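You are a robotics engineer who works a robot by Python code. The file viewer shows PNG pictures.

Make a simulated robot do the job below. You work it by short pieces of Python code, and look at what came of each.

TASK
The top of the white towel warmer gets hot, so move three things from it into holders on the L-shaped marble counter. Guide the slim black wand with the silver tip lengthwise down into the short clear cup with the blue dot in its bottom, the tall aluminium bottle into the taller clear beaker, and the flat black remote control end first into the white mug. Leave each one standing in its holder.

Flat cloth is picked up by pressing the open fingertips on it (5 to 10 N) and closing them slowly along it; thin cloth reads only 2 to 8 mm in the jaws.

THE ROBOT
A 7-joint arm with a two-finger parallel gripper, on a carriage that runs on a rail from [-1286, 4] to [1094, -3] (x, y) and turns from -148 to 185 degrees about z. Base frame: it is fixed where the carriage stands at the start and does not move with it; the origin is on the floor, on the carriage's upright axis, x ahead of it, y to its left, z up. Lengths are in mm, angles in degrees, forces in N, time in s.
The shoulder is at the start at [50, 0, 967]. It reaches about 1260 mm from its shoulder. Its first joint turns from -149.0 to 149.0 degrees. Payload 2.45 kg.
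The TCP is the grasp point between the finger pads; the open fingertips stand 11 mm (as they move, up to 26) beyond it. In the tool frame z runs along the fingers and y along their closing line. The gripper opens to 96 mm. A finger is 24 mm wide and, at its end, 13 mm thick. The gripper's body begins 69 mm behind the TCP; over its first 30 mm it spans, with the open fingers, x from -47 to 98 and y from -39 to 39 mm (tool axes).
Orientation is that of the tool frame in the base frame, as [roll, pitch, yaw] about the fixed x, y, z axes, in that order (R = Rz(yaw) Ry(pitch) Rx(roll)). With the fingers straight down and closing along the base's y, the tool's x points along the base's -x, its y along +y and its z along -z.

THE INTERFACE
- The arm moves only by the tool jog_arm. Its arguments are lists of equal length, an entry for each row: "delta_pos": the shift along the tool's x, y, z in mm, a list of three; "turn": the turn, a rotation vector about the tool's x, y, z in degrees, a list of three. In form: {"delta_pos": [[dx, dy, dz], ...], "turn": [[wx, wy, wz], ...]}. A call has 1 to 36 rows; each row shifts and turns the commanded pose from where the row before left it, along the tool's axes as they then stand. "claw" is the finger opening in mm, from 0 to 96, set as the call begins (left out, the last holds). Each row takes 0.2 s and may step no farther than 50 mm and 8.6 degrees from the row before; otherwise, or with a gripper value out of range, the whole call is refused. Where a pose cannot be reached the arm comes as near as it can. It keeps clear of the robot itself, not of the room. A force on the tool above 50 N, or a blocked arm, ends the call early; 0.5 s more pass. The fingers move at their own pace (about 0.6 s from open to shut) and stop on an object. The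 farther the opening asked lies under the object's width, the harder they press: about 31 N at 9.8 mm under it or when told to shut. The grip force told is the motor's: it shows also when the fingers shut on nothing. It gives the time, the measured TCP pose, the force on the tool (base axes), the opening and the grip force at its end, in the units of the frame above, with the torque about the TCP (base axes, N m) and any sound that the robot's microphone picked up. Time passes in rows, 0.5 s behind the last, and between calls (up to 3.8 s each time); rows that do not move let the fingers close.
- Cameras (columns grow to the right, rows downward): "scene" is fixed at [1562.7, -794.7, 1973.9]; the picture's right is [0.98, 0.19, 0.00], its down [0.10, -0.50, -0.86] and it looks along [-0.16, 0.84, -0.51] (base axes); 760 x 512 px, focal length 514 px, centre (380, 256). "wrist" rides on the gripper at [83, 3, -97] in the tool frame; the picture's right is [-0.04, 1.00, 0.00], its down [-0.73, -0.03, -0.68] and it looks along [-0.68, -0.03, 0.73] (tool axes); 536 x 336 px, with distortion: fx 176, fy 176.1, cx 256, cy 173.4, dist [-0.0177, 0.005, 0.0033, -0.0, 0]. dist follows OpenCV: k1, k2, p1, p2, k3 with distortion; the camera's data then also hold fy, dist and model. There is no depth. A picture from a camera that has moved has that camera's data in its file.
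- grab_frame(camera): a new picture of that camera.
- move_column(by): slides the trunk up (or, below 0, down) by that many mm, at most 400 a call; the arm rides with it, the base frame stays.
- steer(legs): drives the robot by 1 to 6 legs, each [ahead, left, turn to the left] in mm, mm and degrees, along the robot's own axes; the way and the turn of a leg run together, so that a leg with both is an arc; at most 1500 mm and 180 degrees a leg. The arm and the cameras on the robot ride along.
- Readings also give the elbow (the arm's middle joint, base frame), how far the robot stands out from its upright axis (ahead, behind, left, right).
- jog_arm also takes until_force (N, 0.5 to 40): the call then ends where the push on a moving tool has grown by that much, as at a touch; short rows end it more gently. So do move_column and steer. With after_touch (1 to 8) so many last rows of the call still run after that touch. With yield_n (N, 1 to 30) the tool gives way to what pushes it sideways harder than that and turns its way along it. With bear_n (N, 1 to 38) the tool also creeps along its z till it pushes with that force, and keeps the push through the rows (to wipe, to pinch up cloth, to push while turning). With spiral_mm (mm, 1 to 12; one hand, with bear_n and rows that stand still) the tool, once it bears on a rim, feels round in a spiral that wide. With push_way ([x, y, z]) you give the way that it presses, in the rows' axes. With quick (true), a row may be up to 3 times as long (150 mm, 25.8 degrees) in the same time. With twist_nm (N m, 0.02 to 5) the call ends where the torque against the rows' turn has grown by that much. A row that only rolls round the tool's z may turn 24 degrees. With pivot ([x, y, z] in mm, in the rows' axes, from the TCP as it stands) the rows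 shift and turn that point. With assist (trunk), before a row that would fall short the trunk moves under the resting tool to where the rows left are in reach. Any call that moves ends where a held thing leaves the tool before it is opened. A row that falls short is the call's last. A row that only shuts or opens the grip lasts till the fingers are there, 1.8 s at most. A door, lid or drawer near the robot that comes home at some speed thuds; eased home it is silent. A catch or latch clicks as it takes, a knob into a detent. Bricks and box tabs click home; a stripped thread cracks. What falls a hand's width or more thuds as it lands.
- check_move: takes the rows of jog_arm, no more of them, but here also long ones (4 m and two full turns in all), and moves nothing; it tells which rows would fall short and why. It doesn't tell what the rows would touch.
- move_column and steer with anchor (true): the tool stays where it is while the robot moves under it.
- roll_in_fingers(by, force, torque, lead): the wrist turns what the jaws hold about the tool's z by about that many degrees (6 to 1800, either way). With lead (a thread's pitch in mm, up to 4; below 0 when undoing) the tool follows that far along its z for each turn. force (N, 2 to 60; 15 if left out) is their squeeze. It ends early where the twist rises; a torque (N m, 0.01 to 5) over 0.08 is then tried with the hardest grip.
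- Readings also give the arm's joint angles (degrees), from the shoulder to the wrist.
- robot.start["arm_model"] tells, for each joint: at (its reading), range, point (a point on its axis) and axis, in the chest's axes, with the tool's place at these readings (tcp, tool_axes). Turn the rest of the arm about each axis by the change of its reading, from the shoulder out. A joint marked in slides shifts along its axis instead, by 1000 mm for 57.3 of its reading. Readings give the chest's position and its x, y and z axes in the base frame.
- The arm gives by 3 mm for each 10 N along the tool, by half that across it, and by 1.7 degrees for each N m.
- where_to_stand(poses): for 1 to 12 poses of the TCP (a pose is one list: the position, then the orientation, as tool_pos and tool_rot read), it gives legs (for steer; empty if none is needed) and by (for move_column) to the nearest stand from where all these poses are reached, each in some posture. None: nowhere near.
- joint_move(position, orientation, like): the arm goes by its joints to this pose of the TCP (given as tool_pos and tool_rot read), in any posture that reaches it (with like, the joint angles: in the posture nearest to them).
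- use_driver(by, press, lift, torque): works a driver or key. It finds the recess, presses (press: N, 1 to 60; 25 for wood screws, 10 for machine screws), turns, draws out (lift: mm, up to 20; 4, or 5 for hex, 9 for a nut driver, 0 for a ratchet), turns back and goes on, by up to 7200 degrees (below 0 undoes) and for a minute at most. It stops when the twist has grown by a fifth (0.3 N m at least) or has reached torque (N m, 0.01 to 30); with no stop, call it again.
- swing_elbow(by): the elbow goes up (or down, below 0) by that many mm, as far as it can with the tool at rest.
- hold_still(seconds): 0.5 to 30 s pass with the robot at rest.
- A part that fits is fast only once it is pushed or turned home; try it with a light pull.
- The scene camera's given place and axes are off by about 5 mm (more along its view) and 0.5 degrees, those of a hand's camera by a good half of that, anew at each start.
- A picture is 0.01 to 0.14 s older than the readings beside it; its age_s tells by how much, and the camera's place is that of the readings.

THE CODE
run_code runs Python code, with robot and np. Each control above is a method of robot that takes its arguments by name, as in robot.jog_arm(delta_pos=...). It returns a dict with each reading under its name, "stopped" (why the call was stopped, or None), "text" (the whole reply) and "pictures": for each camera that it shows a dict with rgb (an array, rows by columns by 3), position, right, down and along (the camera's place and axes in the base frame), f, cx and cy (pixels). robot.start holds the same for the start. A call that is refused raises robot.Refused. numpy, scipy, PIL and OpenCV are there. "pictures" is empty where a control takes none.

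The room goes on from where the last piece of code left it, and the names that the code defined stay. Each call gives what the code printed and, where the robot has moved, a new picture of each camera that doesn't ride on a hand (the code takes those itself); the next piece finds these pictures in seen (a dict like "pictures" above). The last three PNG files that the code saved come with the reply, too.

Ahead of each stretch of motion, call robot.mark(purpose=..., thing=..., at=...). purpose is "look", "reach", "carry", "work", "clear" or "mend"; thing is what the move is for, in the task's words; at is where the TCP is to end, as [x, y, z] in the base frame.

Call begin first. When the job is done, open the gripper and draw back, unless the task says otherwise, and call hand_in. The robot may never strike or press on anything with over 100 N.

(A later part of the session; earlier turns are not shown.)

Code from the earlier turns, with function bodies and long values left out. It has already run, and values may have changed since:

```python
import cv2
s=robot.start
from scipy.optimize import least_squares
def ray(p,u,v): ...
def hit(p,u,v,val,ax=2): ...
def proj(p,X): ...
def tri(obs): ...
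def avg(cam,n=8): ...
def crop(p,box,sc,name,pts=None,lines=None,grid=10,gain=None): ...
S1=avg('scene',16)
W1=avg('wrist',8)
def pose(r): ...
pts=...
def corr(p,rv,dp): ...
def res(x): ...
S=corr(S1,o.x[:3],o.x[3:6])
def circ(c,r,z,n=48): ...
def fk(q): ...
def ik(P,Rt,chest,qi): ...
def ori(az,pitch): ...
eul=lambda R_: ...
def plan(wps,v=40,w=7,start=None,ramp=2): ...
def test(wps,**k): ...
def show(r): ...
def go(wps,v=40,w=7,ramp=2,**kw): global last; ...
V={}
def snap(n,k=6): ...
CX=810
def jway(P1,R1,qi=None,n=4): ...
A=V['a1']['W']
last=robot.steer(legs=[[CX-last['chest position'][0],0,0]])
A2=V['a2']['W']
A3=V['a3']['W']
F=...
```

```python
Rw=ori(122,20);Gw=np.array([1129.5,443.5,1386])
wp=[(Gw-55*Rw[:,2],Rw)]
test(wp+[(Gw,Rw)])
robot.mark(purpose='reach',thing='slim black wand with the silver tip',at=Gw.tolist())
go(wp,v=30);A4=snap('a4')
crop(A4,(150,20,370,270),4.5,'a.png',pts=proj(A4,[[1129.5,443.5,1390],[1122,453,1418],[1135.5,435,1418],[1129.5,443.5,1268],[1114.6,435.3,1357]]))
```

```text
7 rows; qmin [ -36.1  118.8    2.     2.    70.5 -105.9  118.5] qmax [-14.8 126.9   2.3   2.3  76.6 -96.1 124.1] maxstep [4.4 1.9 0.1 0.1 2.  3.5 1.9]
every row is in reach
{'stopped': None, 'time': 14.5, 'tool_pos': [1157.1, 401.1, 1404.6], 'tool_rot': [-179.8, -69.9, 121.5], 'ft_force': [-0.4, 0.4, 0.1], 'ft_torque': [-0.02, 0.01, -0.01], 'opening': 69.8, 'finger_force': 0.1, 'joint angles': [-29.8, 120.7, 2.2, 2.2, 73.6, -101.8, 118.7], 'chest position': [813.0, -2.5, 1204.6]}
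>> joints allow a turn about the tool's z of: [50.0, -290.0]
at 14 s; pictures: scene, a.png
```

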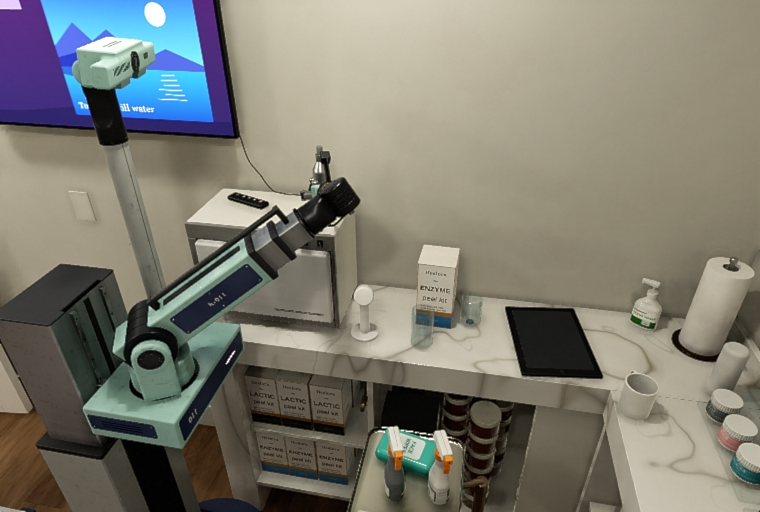

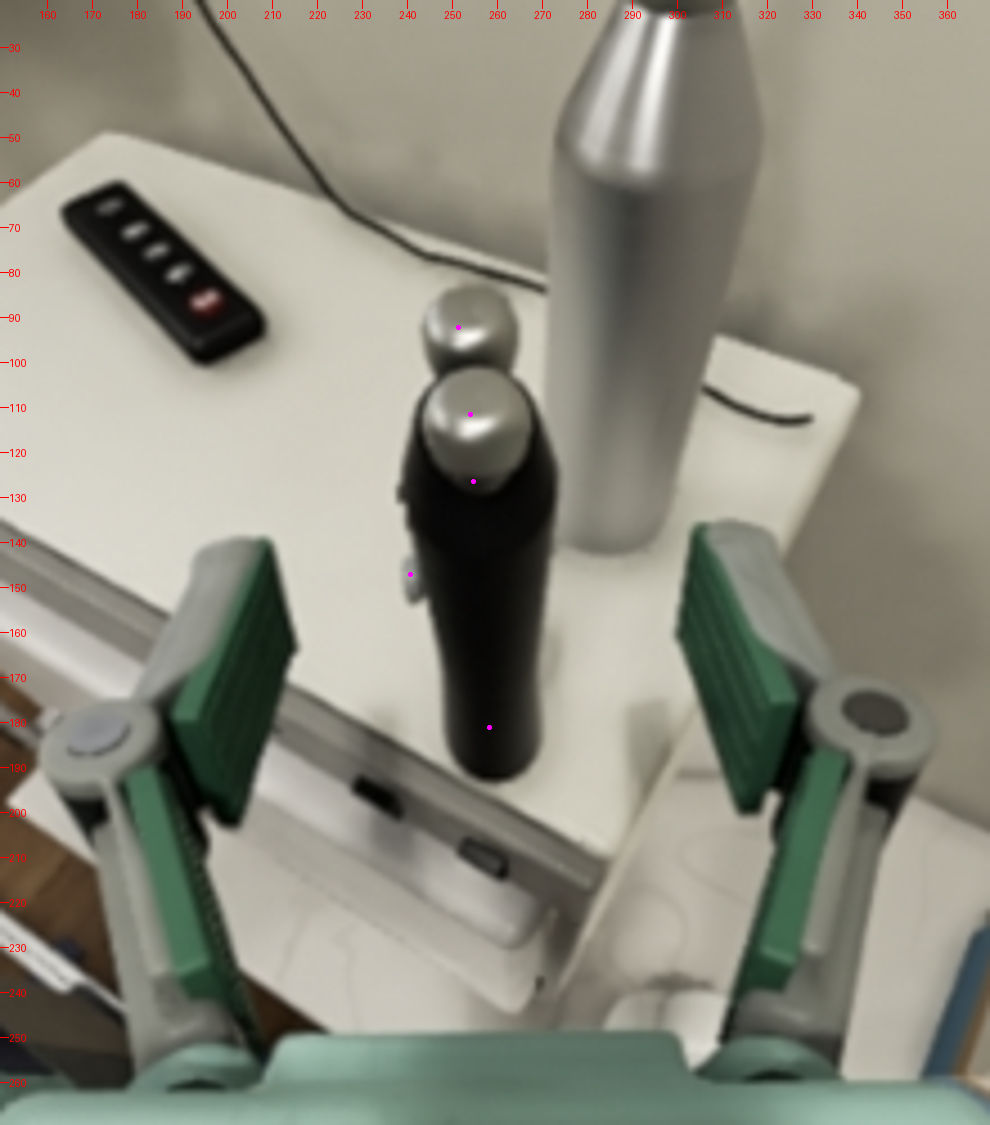

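```python
Gw=Gw+1.2*Rw[:,1]
go([(Gw,Rw)],v=20,ramp=1);snap('a5')
def claw(o,n=1):
    global last
    last=robot.jog_arm(delta_pos=[[0,0,0]]*n,turn=[[0,0,0]]*n,claw=o);show(last)
claw(15);A6=snap('a6')
crop(V['a5']['W'],(150,60,370,270),4,'a.png')
crop(A6,(150,60,370,270),4,'b.png')
```

```text
{'stopped': None, 'time': 15.7, 'tool_pos': [1130.0, 444.5, 1387.6], 'tool_rot': [-179.7, -70.0, 122.1], 'ft_force': [-0.3, 1.1, -0.9], 'ft_torque': [0.01, 0.0, -0.01], 'opening': 69.8, 'finger_force': 0.1, 'joint angles': [-36.1, 118.9, 2.1, 2.1, 70.8, -96.5, 118.5], 'chest position': [813.0, -2.5, 1204.6]}
>> joints allow a turn about the tool's z of: [50.0, -290.0]
{'stopped': None, 'time': 16.4, 'tool_pos': [1129.9, 444.5, 1387.7], 'tool_rot': [-179.9, -70.1, 122.2], 'ft_force': [0.0, 0.5, 0.8], 'ft_torque': [0.0, -0.01, -0.01], 'opening': 31.9, 'finger_force': 31.0, 'joint angles': [-36.1, 118.9, 2.1, 2.1, 70.8, -96.5, 118.5], 'chest position': [813.0, -2.6, 1204.6]}
>> mean force: [0.03, 0.02, 0.49]
>> joints allow a turn about the tool's z of: [50.0, -290.0]
at 16 s; pictures: scene, a.png, b.png
```

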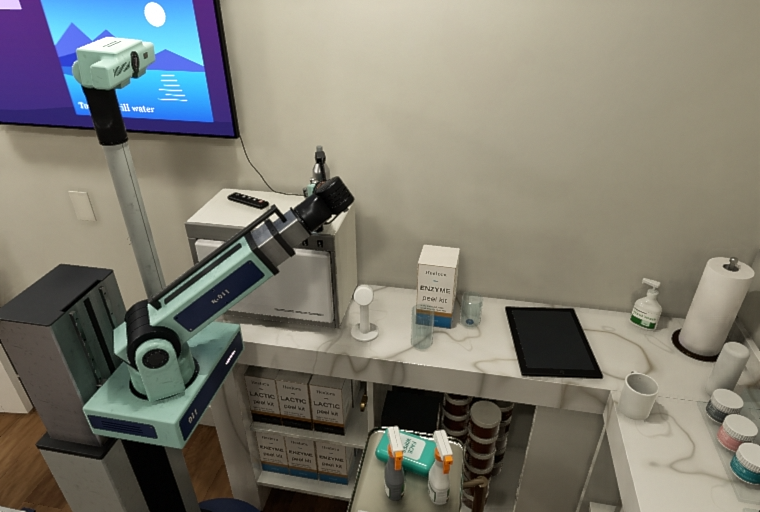

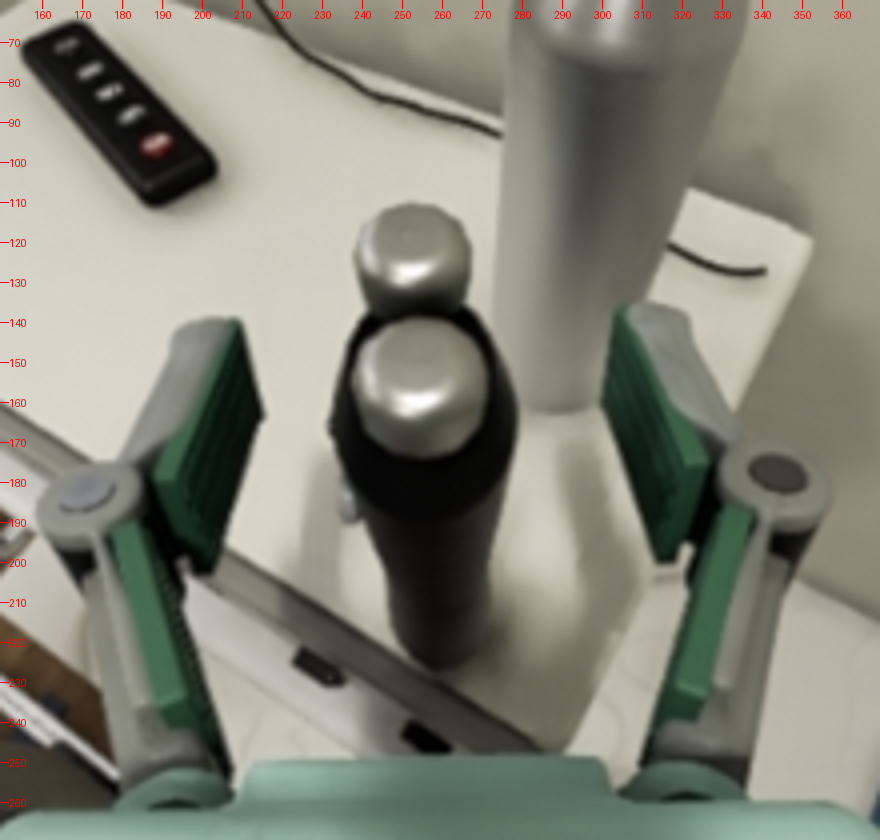

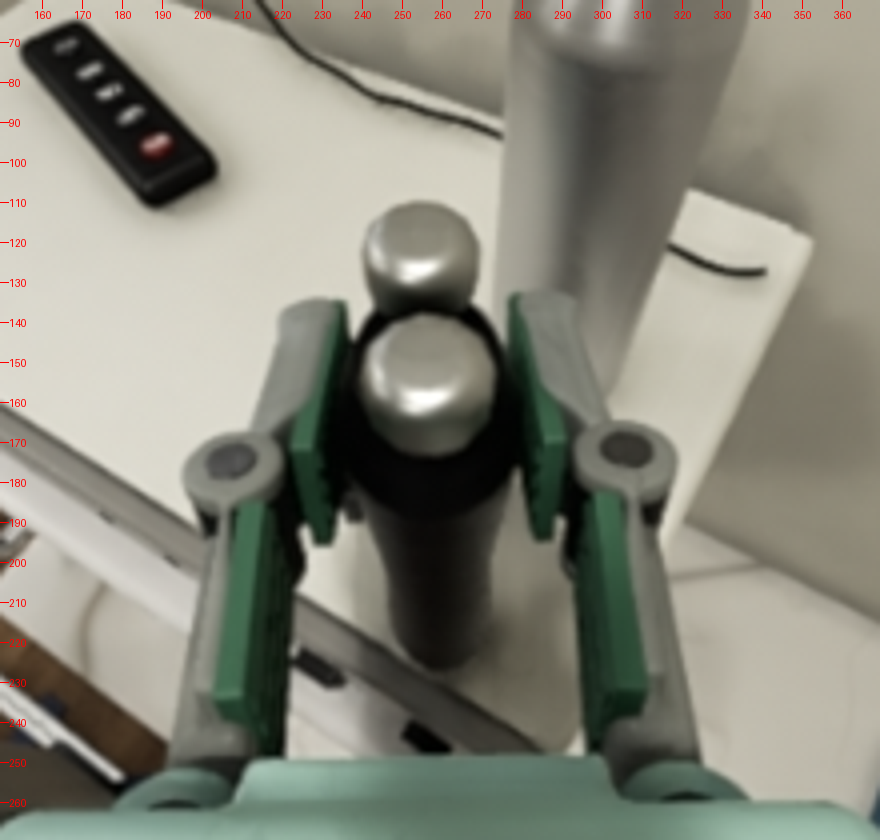

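```python
Rc=ori(116,20)
wp=[((1136,440,1422),Rw),((1330,440,1415),ori(120,20)),((1560,470,1320),ori(117,20)),((1602,522,1205),Rc)]
pp,rr,Q=test(wp+[((1588,545,1150),Rc),((1588,545,1040),Rc)])
robot.mark(purpose='carry',thing='slim black wand with the silver tip',at=[1588,545,1040])
go(wp,v=40,ramp=3);A7=snap('a7')
crop(A7,(0,0,536,336),2.5,'a.png',grid=50)
crop(A7,(190,140,330,260),8,'b.png',lines=[proj(A7,circ((1587,548),32,z)) for z in (913,1010)])
```

```text
22 rows; qmin [ -36.2   84.2    2.1    2.1   69.9 -102.8   83.9] qmax [-20.2 121.8  12.6  12.6  73.5 -89.8 121.1] maxstep [2.6 2.5 0.9 0.9 0.7 1.9 2.4]
every row is in reach
{'stopped': None, 'time': 21.2, 'tool_pos': [1600.9, 520.2, 1206.0], 'tool_rot': [179.1, -70.1, 116.9], 'ft_force': [-0.1, 0.0, -1.9], 'ft_torque': [0.01, -0.04, 0.02], 'opening': 31.9, 'finger_force': 30.7, 'joint angles': [-22.4, 94.8, 12.5, 12.5, 70.4, -94.9, 93.0], 'chest position': [813.1, -2.5, 1204.6]}
>> joints allow a turn about the tool's z of: [80.0, -260.0]
at 21 s; pictures: scene, a.png, b.png
```

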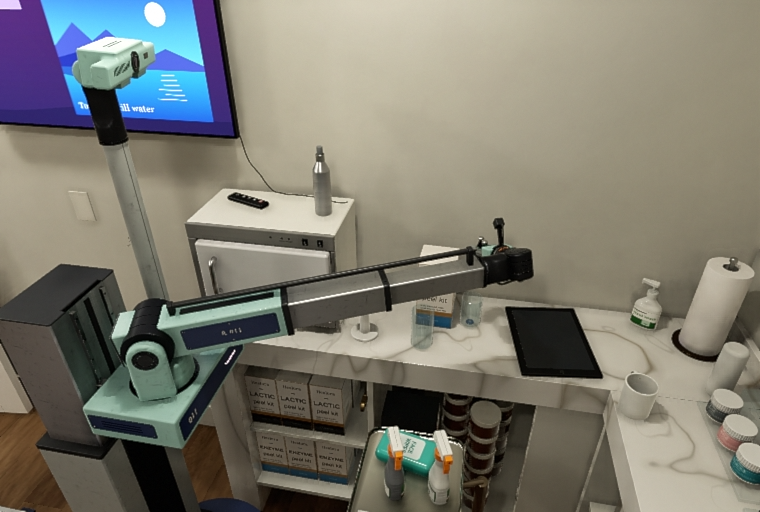

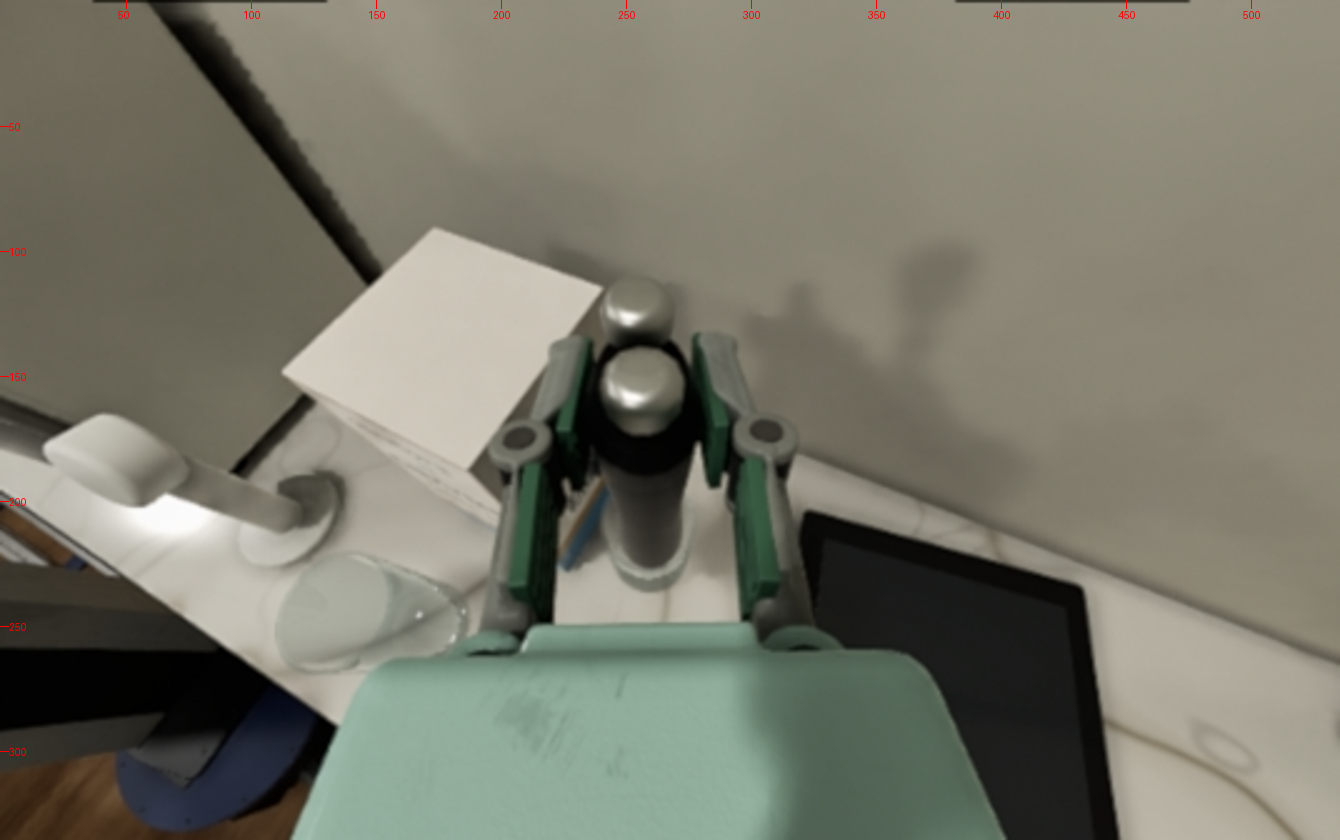

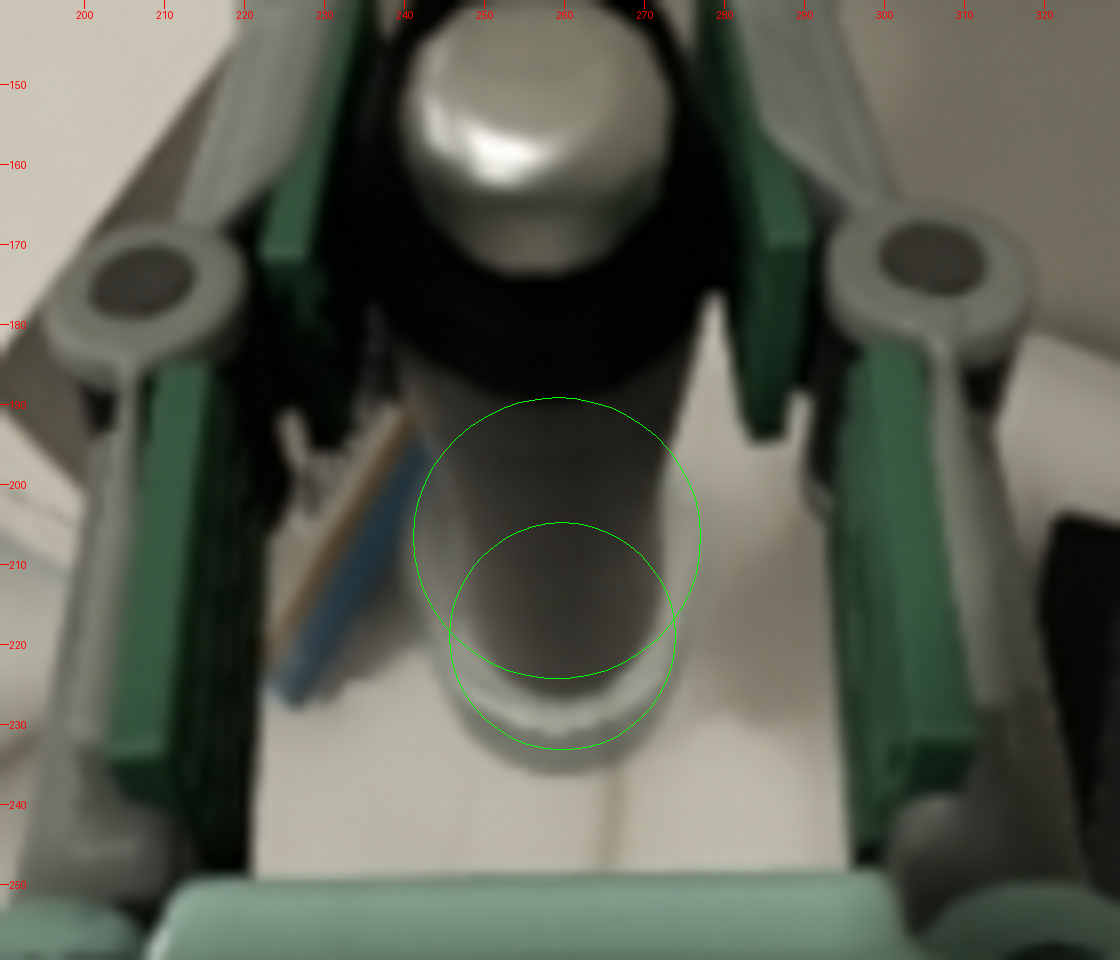

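```python
crop(A7,(95,80,255,280),6,'a.png')
crop(A7,(100,210,200,280),12,'b.png',gain=(90,210))
crop(A7,(225,185,295,245),16,'c.png',gain=(60,200))
F['boxbl'].append((A7,173.3,90.3));F['boxfl'].append((A7,112.3,148.5))
F['boxfr']=[(A7,187,187.5),(S,455,267.5),(A3,419.5,198)]
F['boxbr']=[(A7,240.5,114.5),(S,459.2,248),(A3,418,158.5)]
F['boxfr0']=[(A7,226,228),(S,450.7,328.2),(A3,367.5,218)]
F['tabbl']=[(A7,321.5,203.3),(S,505.3,306.3)]
F['tabbr']=[(A7,433,233.3),(S,573.3,308),(A3,490.3,208.7)]
for k in ['boxbl','boxfl','boxfr','boxbr','boxfr0','tabbl','tabbr']:print(k,*tri(F[k]))
```

```text
boxbl [1421.1  613.6 1151.1] [array([ 0.3, -0.2]), array([-1.1, -0.2]), array([1.1, 0.1]), array([-1.2, -0. ])]
boxfl [1418.2  499.6 1150.3] [array([ 1. , -0.3]), array([-1.7, -0.6]), array([0.9, 0.1]), array([-1.2,  1.2])]
boxfr [1530.6  494.3 1151.2] [array([-2.4,  1.9]), array([1.1, 0.1]), array([-1.2, -1.3])]
boxbr [1534.6  607.6 1152.8] [array([-1.2, -0. ]), array([ 0.8, -0. ]), array([-0.6, -0.2])]
boxfr0 [1529.5  497.   919.9] [array([0.2, 0.1]), array([-0.1, -0.1]), array([-0.1,  0.1])]
tabbl [1700.5  633.7  929.1] [array([-0.1, -0. ]), array([0., 0.])]
tabbr [1921.7  662.6  933.2] [array([-0.5,  0.9]), array([ 0.3, -0.3]), array([-0.3, -0.4])]
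at 21 s; pictures: a.png, b.png, c.png
```

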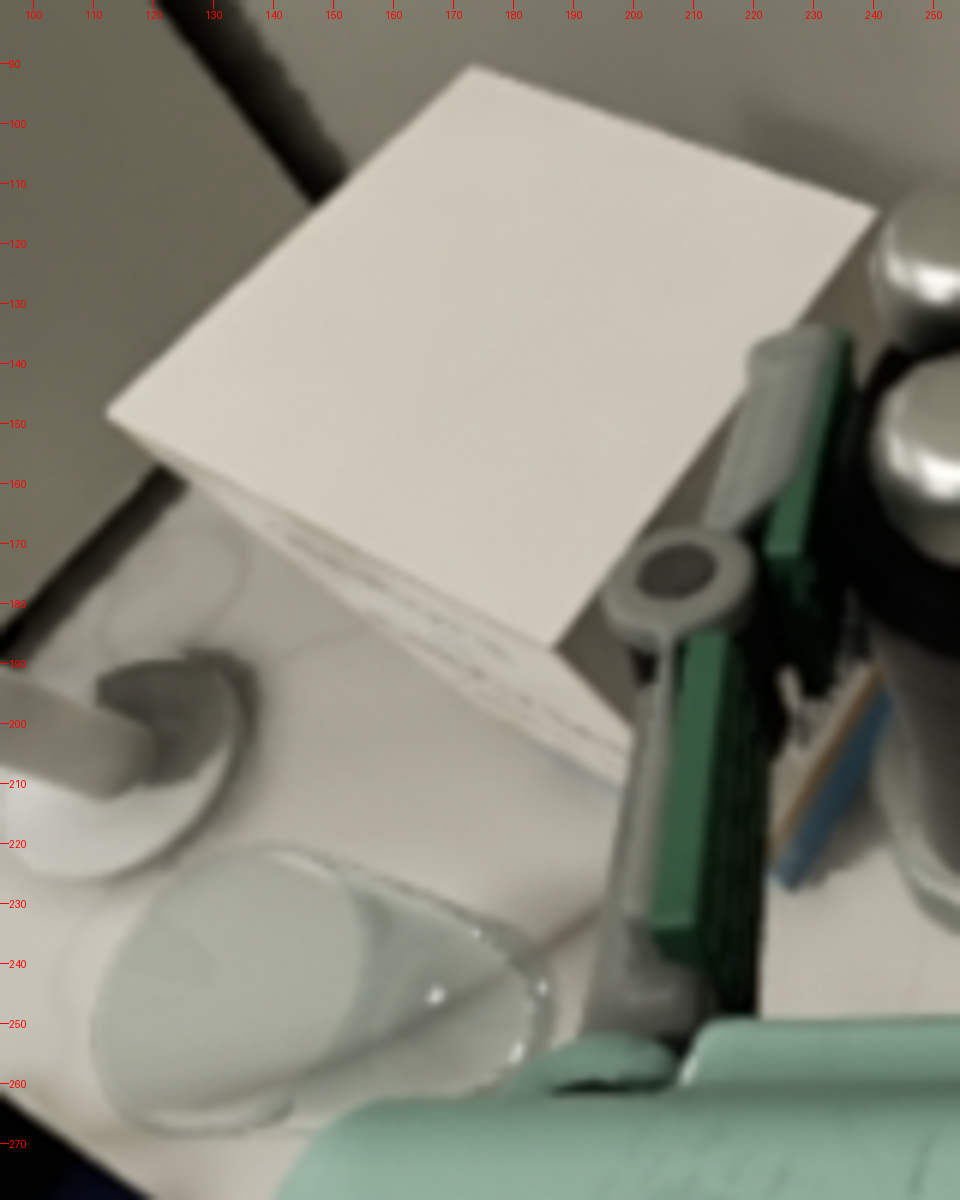

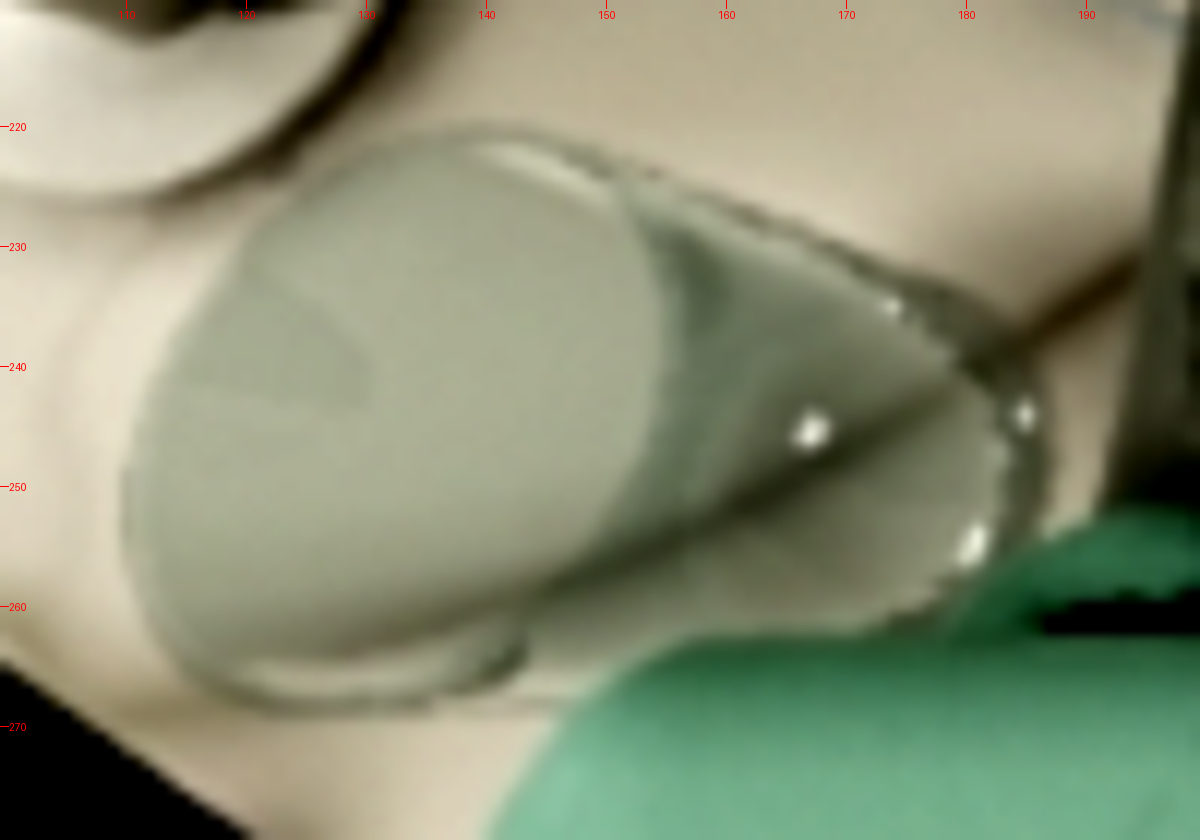

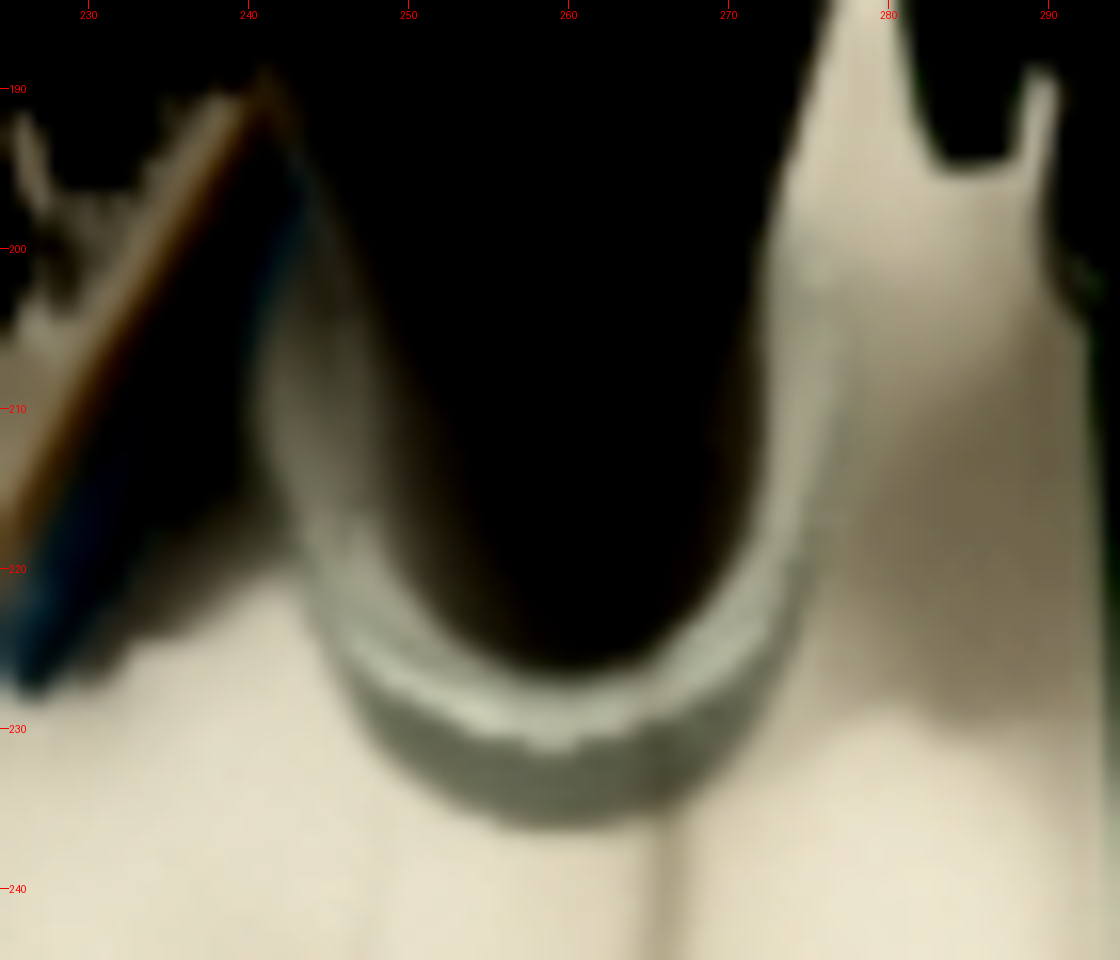

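```python
F['wbl'].append((A,461,112));F['wfl'].append((A,485,216))
F['red']+=[(A4,195,86.2),(V['a5']['W'],188.5,95.5)];F['b5']+=[(A4,174,65.3),(V['a5']['W'],166,70.5)]
F['ball1']+=[(A4,254,93),(V['a5']['W'],252.6,124.5)];F['ball2']+=[(A4,255.3,113),(V['a5']['W'],254.5,155)]
F['cseam']=[(S,197.7,357.5),(W1,208.3,245.3)];F['cfloor']=[(S,235.3,505.7),(W1,231.7,130)]
V['st']=dict(W=W1,r=s)
def viewof(p):
    for k,v in V.items():
        if v['W'] is p:return k
    return 'S'
def cam(name,x,dv=np.zeros(6)):
    if name=='S':return corr(S1,x[:3],x[3:6])
    P_,R_=pose(V[name]['r']);return corr(V[name]['W'],R_@x[6:9]+dv[:3],R_@x[9:12]+dv[3:])
def ba():
    names=sorted({viewof(o[0]) for ob in F.values() for o in ob}-{'S'});keys=list(F)
    X0=np.array([tri(F[k])[0] for k in keys]);n=len(names)
    obs=[(i,viewof(o[0]),o[1],o[2]) for i,k in enumerate(keys) for o in F[k]]
    def f(x):
        dv=x[12:12+6*n].reshape(-1,6);X=x[12+6*n:].reshape(-1,3)
        C={nm:cam(nm,x,dv[j]) for j,nm in enumerate(names)};C['S']=cam('S',x)
        r=[x[:3]/.5,x[3:6]/6,x[6:9]/.3,x[9:12]/3,(dv[:,:3]/.1).ravel(),(dv[:,3:]/.8).ravel()]
        r.append((proj(C['S'],[pts[0],pts[1],pts[4],pts[5]])-np.array([[87,259],[93,259.6],[66.3,275.2],[72.5,275.7]])).ravel()/1.)
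        r.append([X[keys.index('cfloor'),2]/2])
        for i,nm,u,v in obs:r.append((proj(C[nm],X[i])-[u,v])/(.4 if nm=='S' else .5))
        return np.concatenate(r)
    o=least_squares(f,np.r_[np.zeros(12+6*n),X0.ravel()],loss='soft_l1')
    x=o.x;dv=x[12:12+6*n].reshape(-1,6)
    C={nm:cam(nm,x,dv[j]) for j,nm in enumerate(names)};C['S']=cam('S',x)
    print('cal',np.round(x[:12],2).tolist(),'rms',np.sqrt(np.mean(o.fun**2)))
    return x[:12],C,dict(zip(keys,x[12+6*n:].reshape(-1,3)))
cal,C,X=ba()
for k in X:print(k,X[k])
def fitcyl(obs,x0,zc=None):
    # obs: (view, 'top'/'bot', [(u,v)..]); params cx,cy,r,zbot,ztop
    def f(x):
        r=[]
        for nm,which,uv in obs:
            c=C[nm] if nm in C else cam(nm,cal);z=x[4] if which=='top' else x[3]
            pr=proj(c,circ(x[:2],x[2],z,720))
            for u,v in uv:r.append(cv2.pointPolygonTest((pr*100).astype(np.float32),(u*100.,v*100.),True)/100)
        if zc:r.append((x[3]-zc)/2)
        return np.array(r)
    o=least_squares(lambda d:f(np.array(x0)+d-10),np.full(5,10.),diff_step=.01);return np.array(x0)+o.x-10,o.fun
bk=[('a7','top',[(109.5,251),(112.3,241),(119,230.3),(128,222.7),(139,219.8),(113.5,264),(125,269.2),(138,267.3),(154.7,238)]),('a7','bot',[(187,247),(184,237),(185.7,254)]),
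('S','bot',[(421.3,350),(410.4,342),(432.6,342),(414,347.5),(428.5,348)]),('S','top',[(411.2,310),(421,303.6),(413.5,305.7),(433.8,311)])]
cp=[('a7','bot',[(259.3,236.3),(248,231),(270,232),(253,234.7),(264,235.5)]),('a7','top',[(240.2,209),(278,208.5)]),
('S','bot',[(470,328.2),(459.5,321),(480.3,321),(463,326)]),('S','top',[(470.5,291.4),(461.7,296),(482.5,298.5)])]
print('beaker',*fitcyl(bk,[1447,417,35,919,1038],919))
print('cup',*fitcyl(cp,[1587,542,32,919,1015],919))
print('dot',hit(C['S'],469.3,321.3,925))
```

```text
cal [-0.85, 0.2, 0.14, 1.12, -4.73, 5.45, 0.2, 0.05, -0.05, -1.61, 1.09, 1.71] rms 0.6295382648875163
ball1 [1122.5  454.6 1416. ]
ball2 [1135.4  436.2 1415.9]
button [1114.5  436.7 1354.8]
wbase [1130.4  443.1 1268.3]
wshoulder [1130.   444.5 1389.9]
bneck0 [1117.1  552.7 1432.3]
bneck1 [1117.4  551.9 1454. ]
bsh [1117.4  552.7 1404.6]
bbase [1117.3  548.3 1273.1]
red [ 912.9  554.2 1286.3]
b2 [ 889.   563.3 1286.4]
b3 [ 868.3  570.7 1287. ]
b4 [ 846.8  578.2 1286.3]
b5 [ 820.4  588.  1286.3]
wbl [ 729.3  664.  1266.5]
wfl [ 728.8  425.4 1263.8]
wfr [1184.1  423.8 1264.4]
boxbl [1421.2  616.2 1148. ]
boxfl [1417.7  502.  1147.4]
boxfr [1531.8  497.9 1148.4]
boxbr [1535.1  610.8 1149.2]
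boxfr0 [1529.7  498.6  916.1]
tabbl [1702.1  637.   924. ]
tabbr [1927.4  670.8  924. ]
cseam [727.5 319.8 814.3]
cfloor [726.  318.4   0.6]
beaker [1447.8  410.5   33.5  919.4 1043.9] [ 0.1  0.3 -0.1 -0.8 -0.6  0.4  0.2 -1.4  1.1  0.5 -0.   0.4 -0.4  0.4
 -0.8  0.1 -0.1  0.1  0.3  0.1 -0.   0.2]
cup [1589.9  543.5   33.1  918.3 1012.7] [ 0.1 -0.2  0.2  0.1  0.3  0.2 -0.  -0.6  0.2 -0.6 -0.4 -0.1  0.1  0.2
 -0.3]
dot [1589.   533.6  925. ]
at 21 s; pictures: none, as the robot has not moved
```

```python
robot.mark(purpose='carry',thing='slim black wand with the silver tip',at=[1590,542,1043])
go([((1592,539,1175),Rc),((1590,542,1146),Rc)],v=25,ramp=1);A8=snap('a8');c=cam('a8',cal)
crop(A8,(190,140,330,260),8,'b.png',lines=[proj(c,circ((1590,542),33,z)) for z in (917,1013)])
crop(V['a8']['S'],(400,220,550,360),7,'a.png')
```

```text
{'stopped': None, 'time': 22.5, 'tool_pos': [1590.3, 545.3, 1146.3], 'tool_rot': [-179.2, -69.8, 115.4], 'ft_force': [-0.9, 0.3, -1.4], 'ft_torque': [-0.01, 0.01, -0.02], 'opening': 31.9, 'finger_force': 31.6, 'joint angles': [-24.0, 91.0, 12.5, 12.5, 69.8, -92.4, 90.5], 'chest position': [813.1, -2.5, 1204.6]}
>> joints allow a turn about the tool's z of: [80.0, -260.0]
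at 23 s; pictures: scene, b.png, a.png
```

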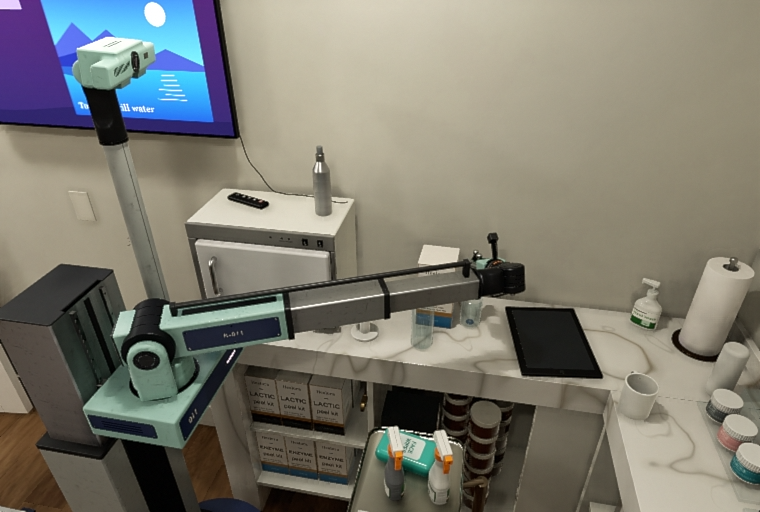

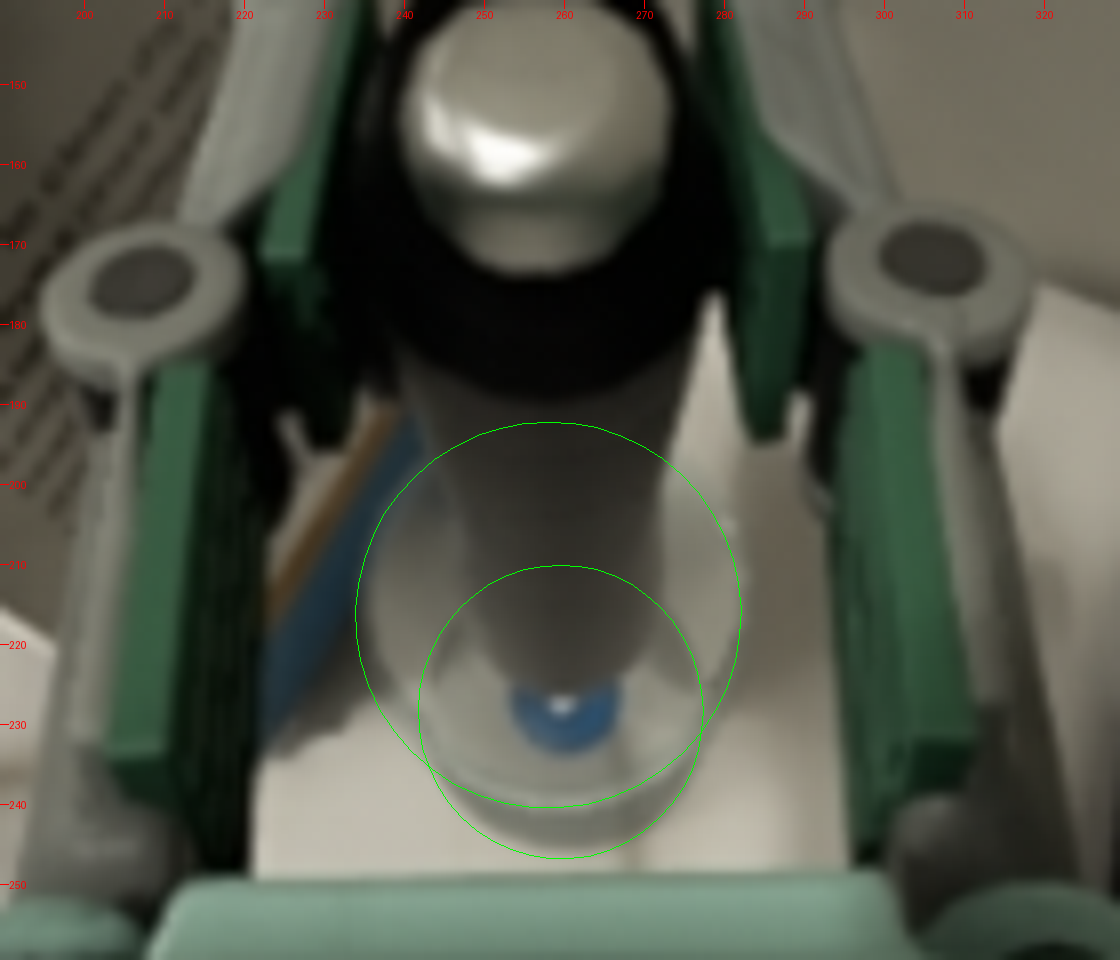

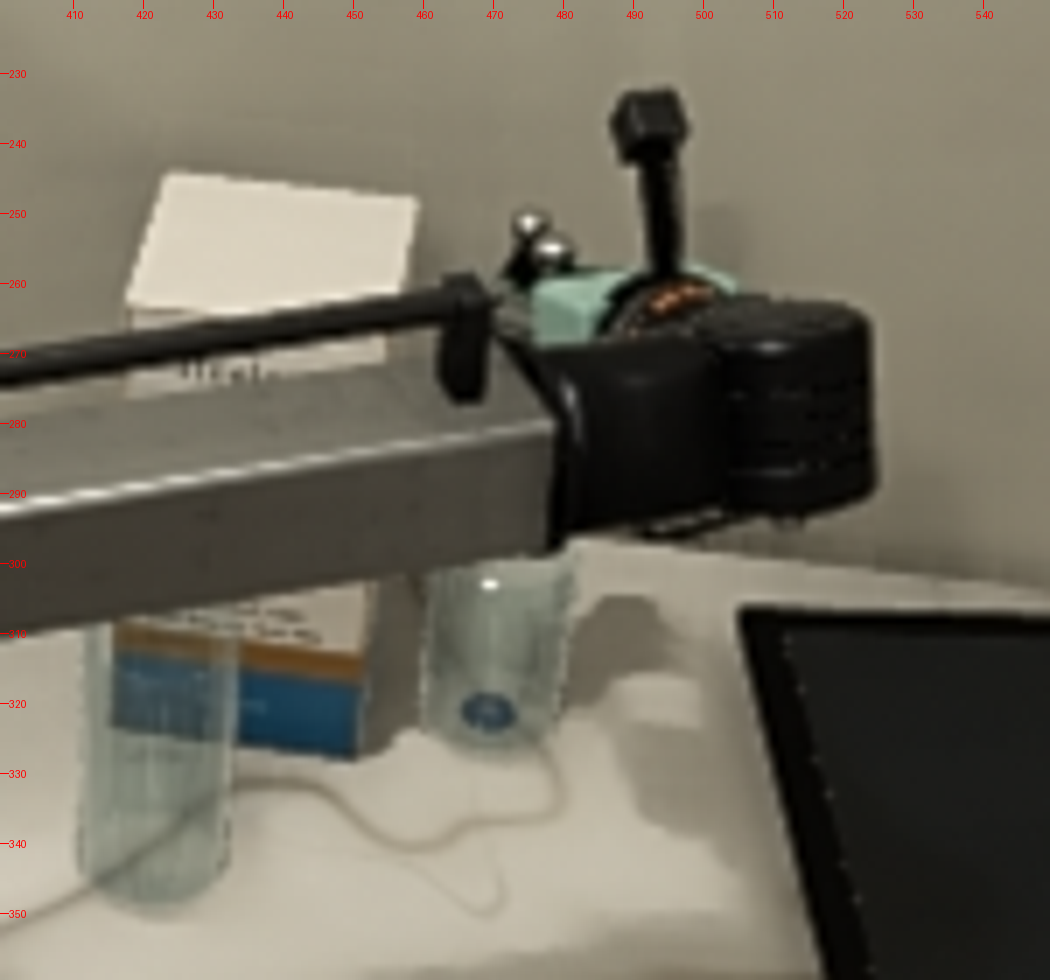

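```python
def lower(steps,dxy=(0,0),**kw):
    global last
    P_,R_=pose(last);n=len(steps);m=min(n,3)
    d=np.array([[dxy[0]/m*(i<m),dxy[1]/m*(i<m),-z] for i,z in enumerate(steps)])
    last=robot.jog_arm(delta_pos=(d@R_).tolist(),turn=[[0,0,0]]*n,**kw);show(last)
lower([5]*18+[3,3]+[2]*8,dxy=(-.5,-1),until_force=3)
A9=snap('a9');c=cam('a9',cal)
crop(A9,(150,80,370,280),5,'b.png',lines=[proj(c,circ((1589,544),33,z)) for z in (917,1013)])
```

```text
{'stopped': "stopped in row 28: the force on the tool changed by as much as was asked; the commanded pose now lies on the row's line, as far along as the tool got", 'time': 28.6, 'tool_pos': [1589.5, 542.4, 1040.6], 'tool_rot': [-179.6, -69.9, 115.7], 'ft_force': [0.7, 0.0, -0.1], 'ft_torque': [0.08, -0.01, 0.0], 'opening': 31.9, 'finger_force': 31.0, 'joint angles': [-23.9, 84.2, 12.6, 12.6, 69.7, -90.1, 84.0], 'chest position': [813.0, -2.6, 1204.6]}
>> joints allow a turn about the tool's z of: [80.0, -250.0]
>> stopped in row 28: the force on the tool changed by as much as was asked; the commanded pose now lies on the row's line, as far along as the tool got
at 29 s; pictures: scene, b.png
```

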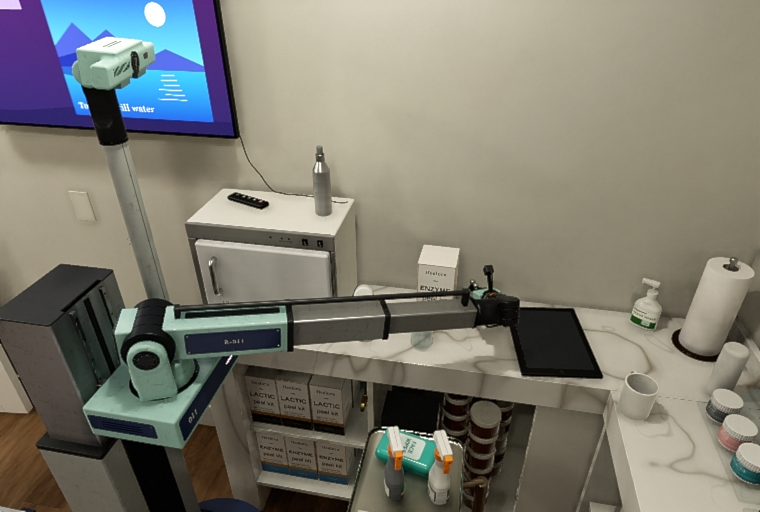

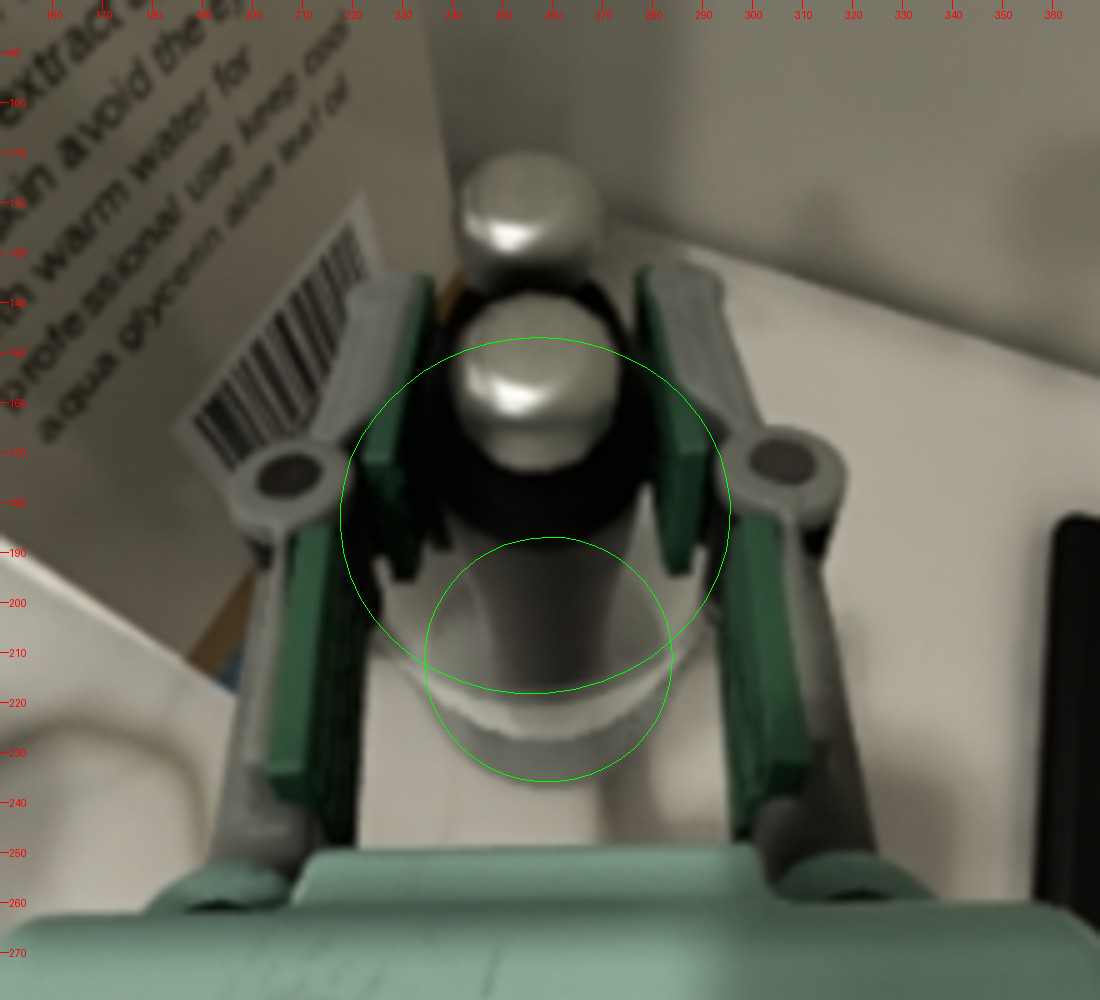

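```python
robot.mark(purpose='clear',thing='slim black wand with the silver tip',at=[1585,405,1190])
claw(52,2);snap('a10')
wp=[((1613,494,1068),Rc),((1622,445,1120),ori(115,20)),((1585,405,1190),ori(114,20))]
test(wp)
go(wp,v=30);B0=snap('b0')
crop(B0,(0,0,536,336),2.5,'a.png',grid=50)
crop(V['a10']['W'],(150,80,370,280),4,'b.png')
```

```text
{'stopped': None, 'time': 30.1, 'tool_pos': [1590.9, 541.3, 1039.4], 'tool_rot': [-179.5, -69.9, 115.6], 'ft_force': [-0.4, 0.1, 0.7], 'ft_torque': [0.0, 0.03, 0.03], 'opening': 51.9, 'finger_force': 0.0, 'joint angles': [-23.9, 84.2, 12.6, 12.6, 69.7, -90.1, 83.9], 'chest position': [813.0, -2.6, 1204.6]}
>> mean force: [-0.06, 0.0, 0.01]
>> joints allow a turn about the tool's z of: [80.0, -250.0]
8 rows; qmin [-23.8  84.2  10.8  10.8  69.6 -99.5  83.9] qmax [-15.4  94.1  12.6  12.6  70.4 -90.1  90.9] maxstep [1.9 2.  0.6 0.6 0.2 2.1 1.7]
every row is in reach
{'stopped': None, 'time': 32.6, 'tool_pos': [1584.1, 405.6, 1188.6], 'tool_rot': [179.5, -70.1, 114.1], 'ft_force': [0.4, -0.1, -0.1], 'ft_torque': [0.01, -0.01, 0.0], 'opening': 51.9, 'finger_force': 0.0, 'joint angles': [-15.4, 94.0, 10.8, 10.8, 70.5, -99.2, 90.8], 'chest position': [813.1, -2.5, 1204.6]}
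>> joints allow a turn about the tool's z of: [80.0, -260.0]
at 33 s; pictures: scene, a.png, b.png
```

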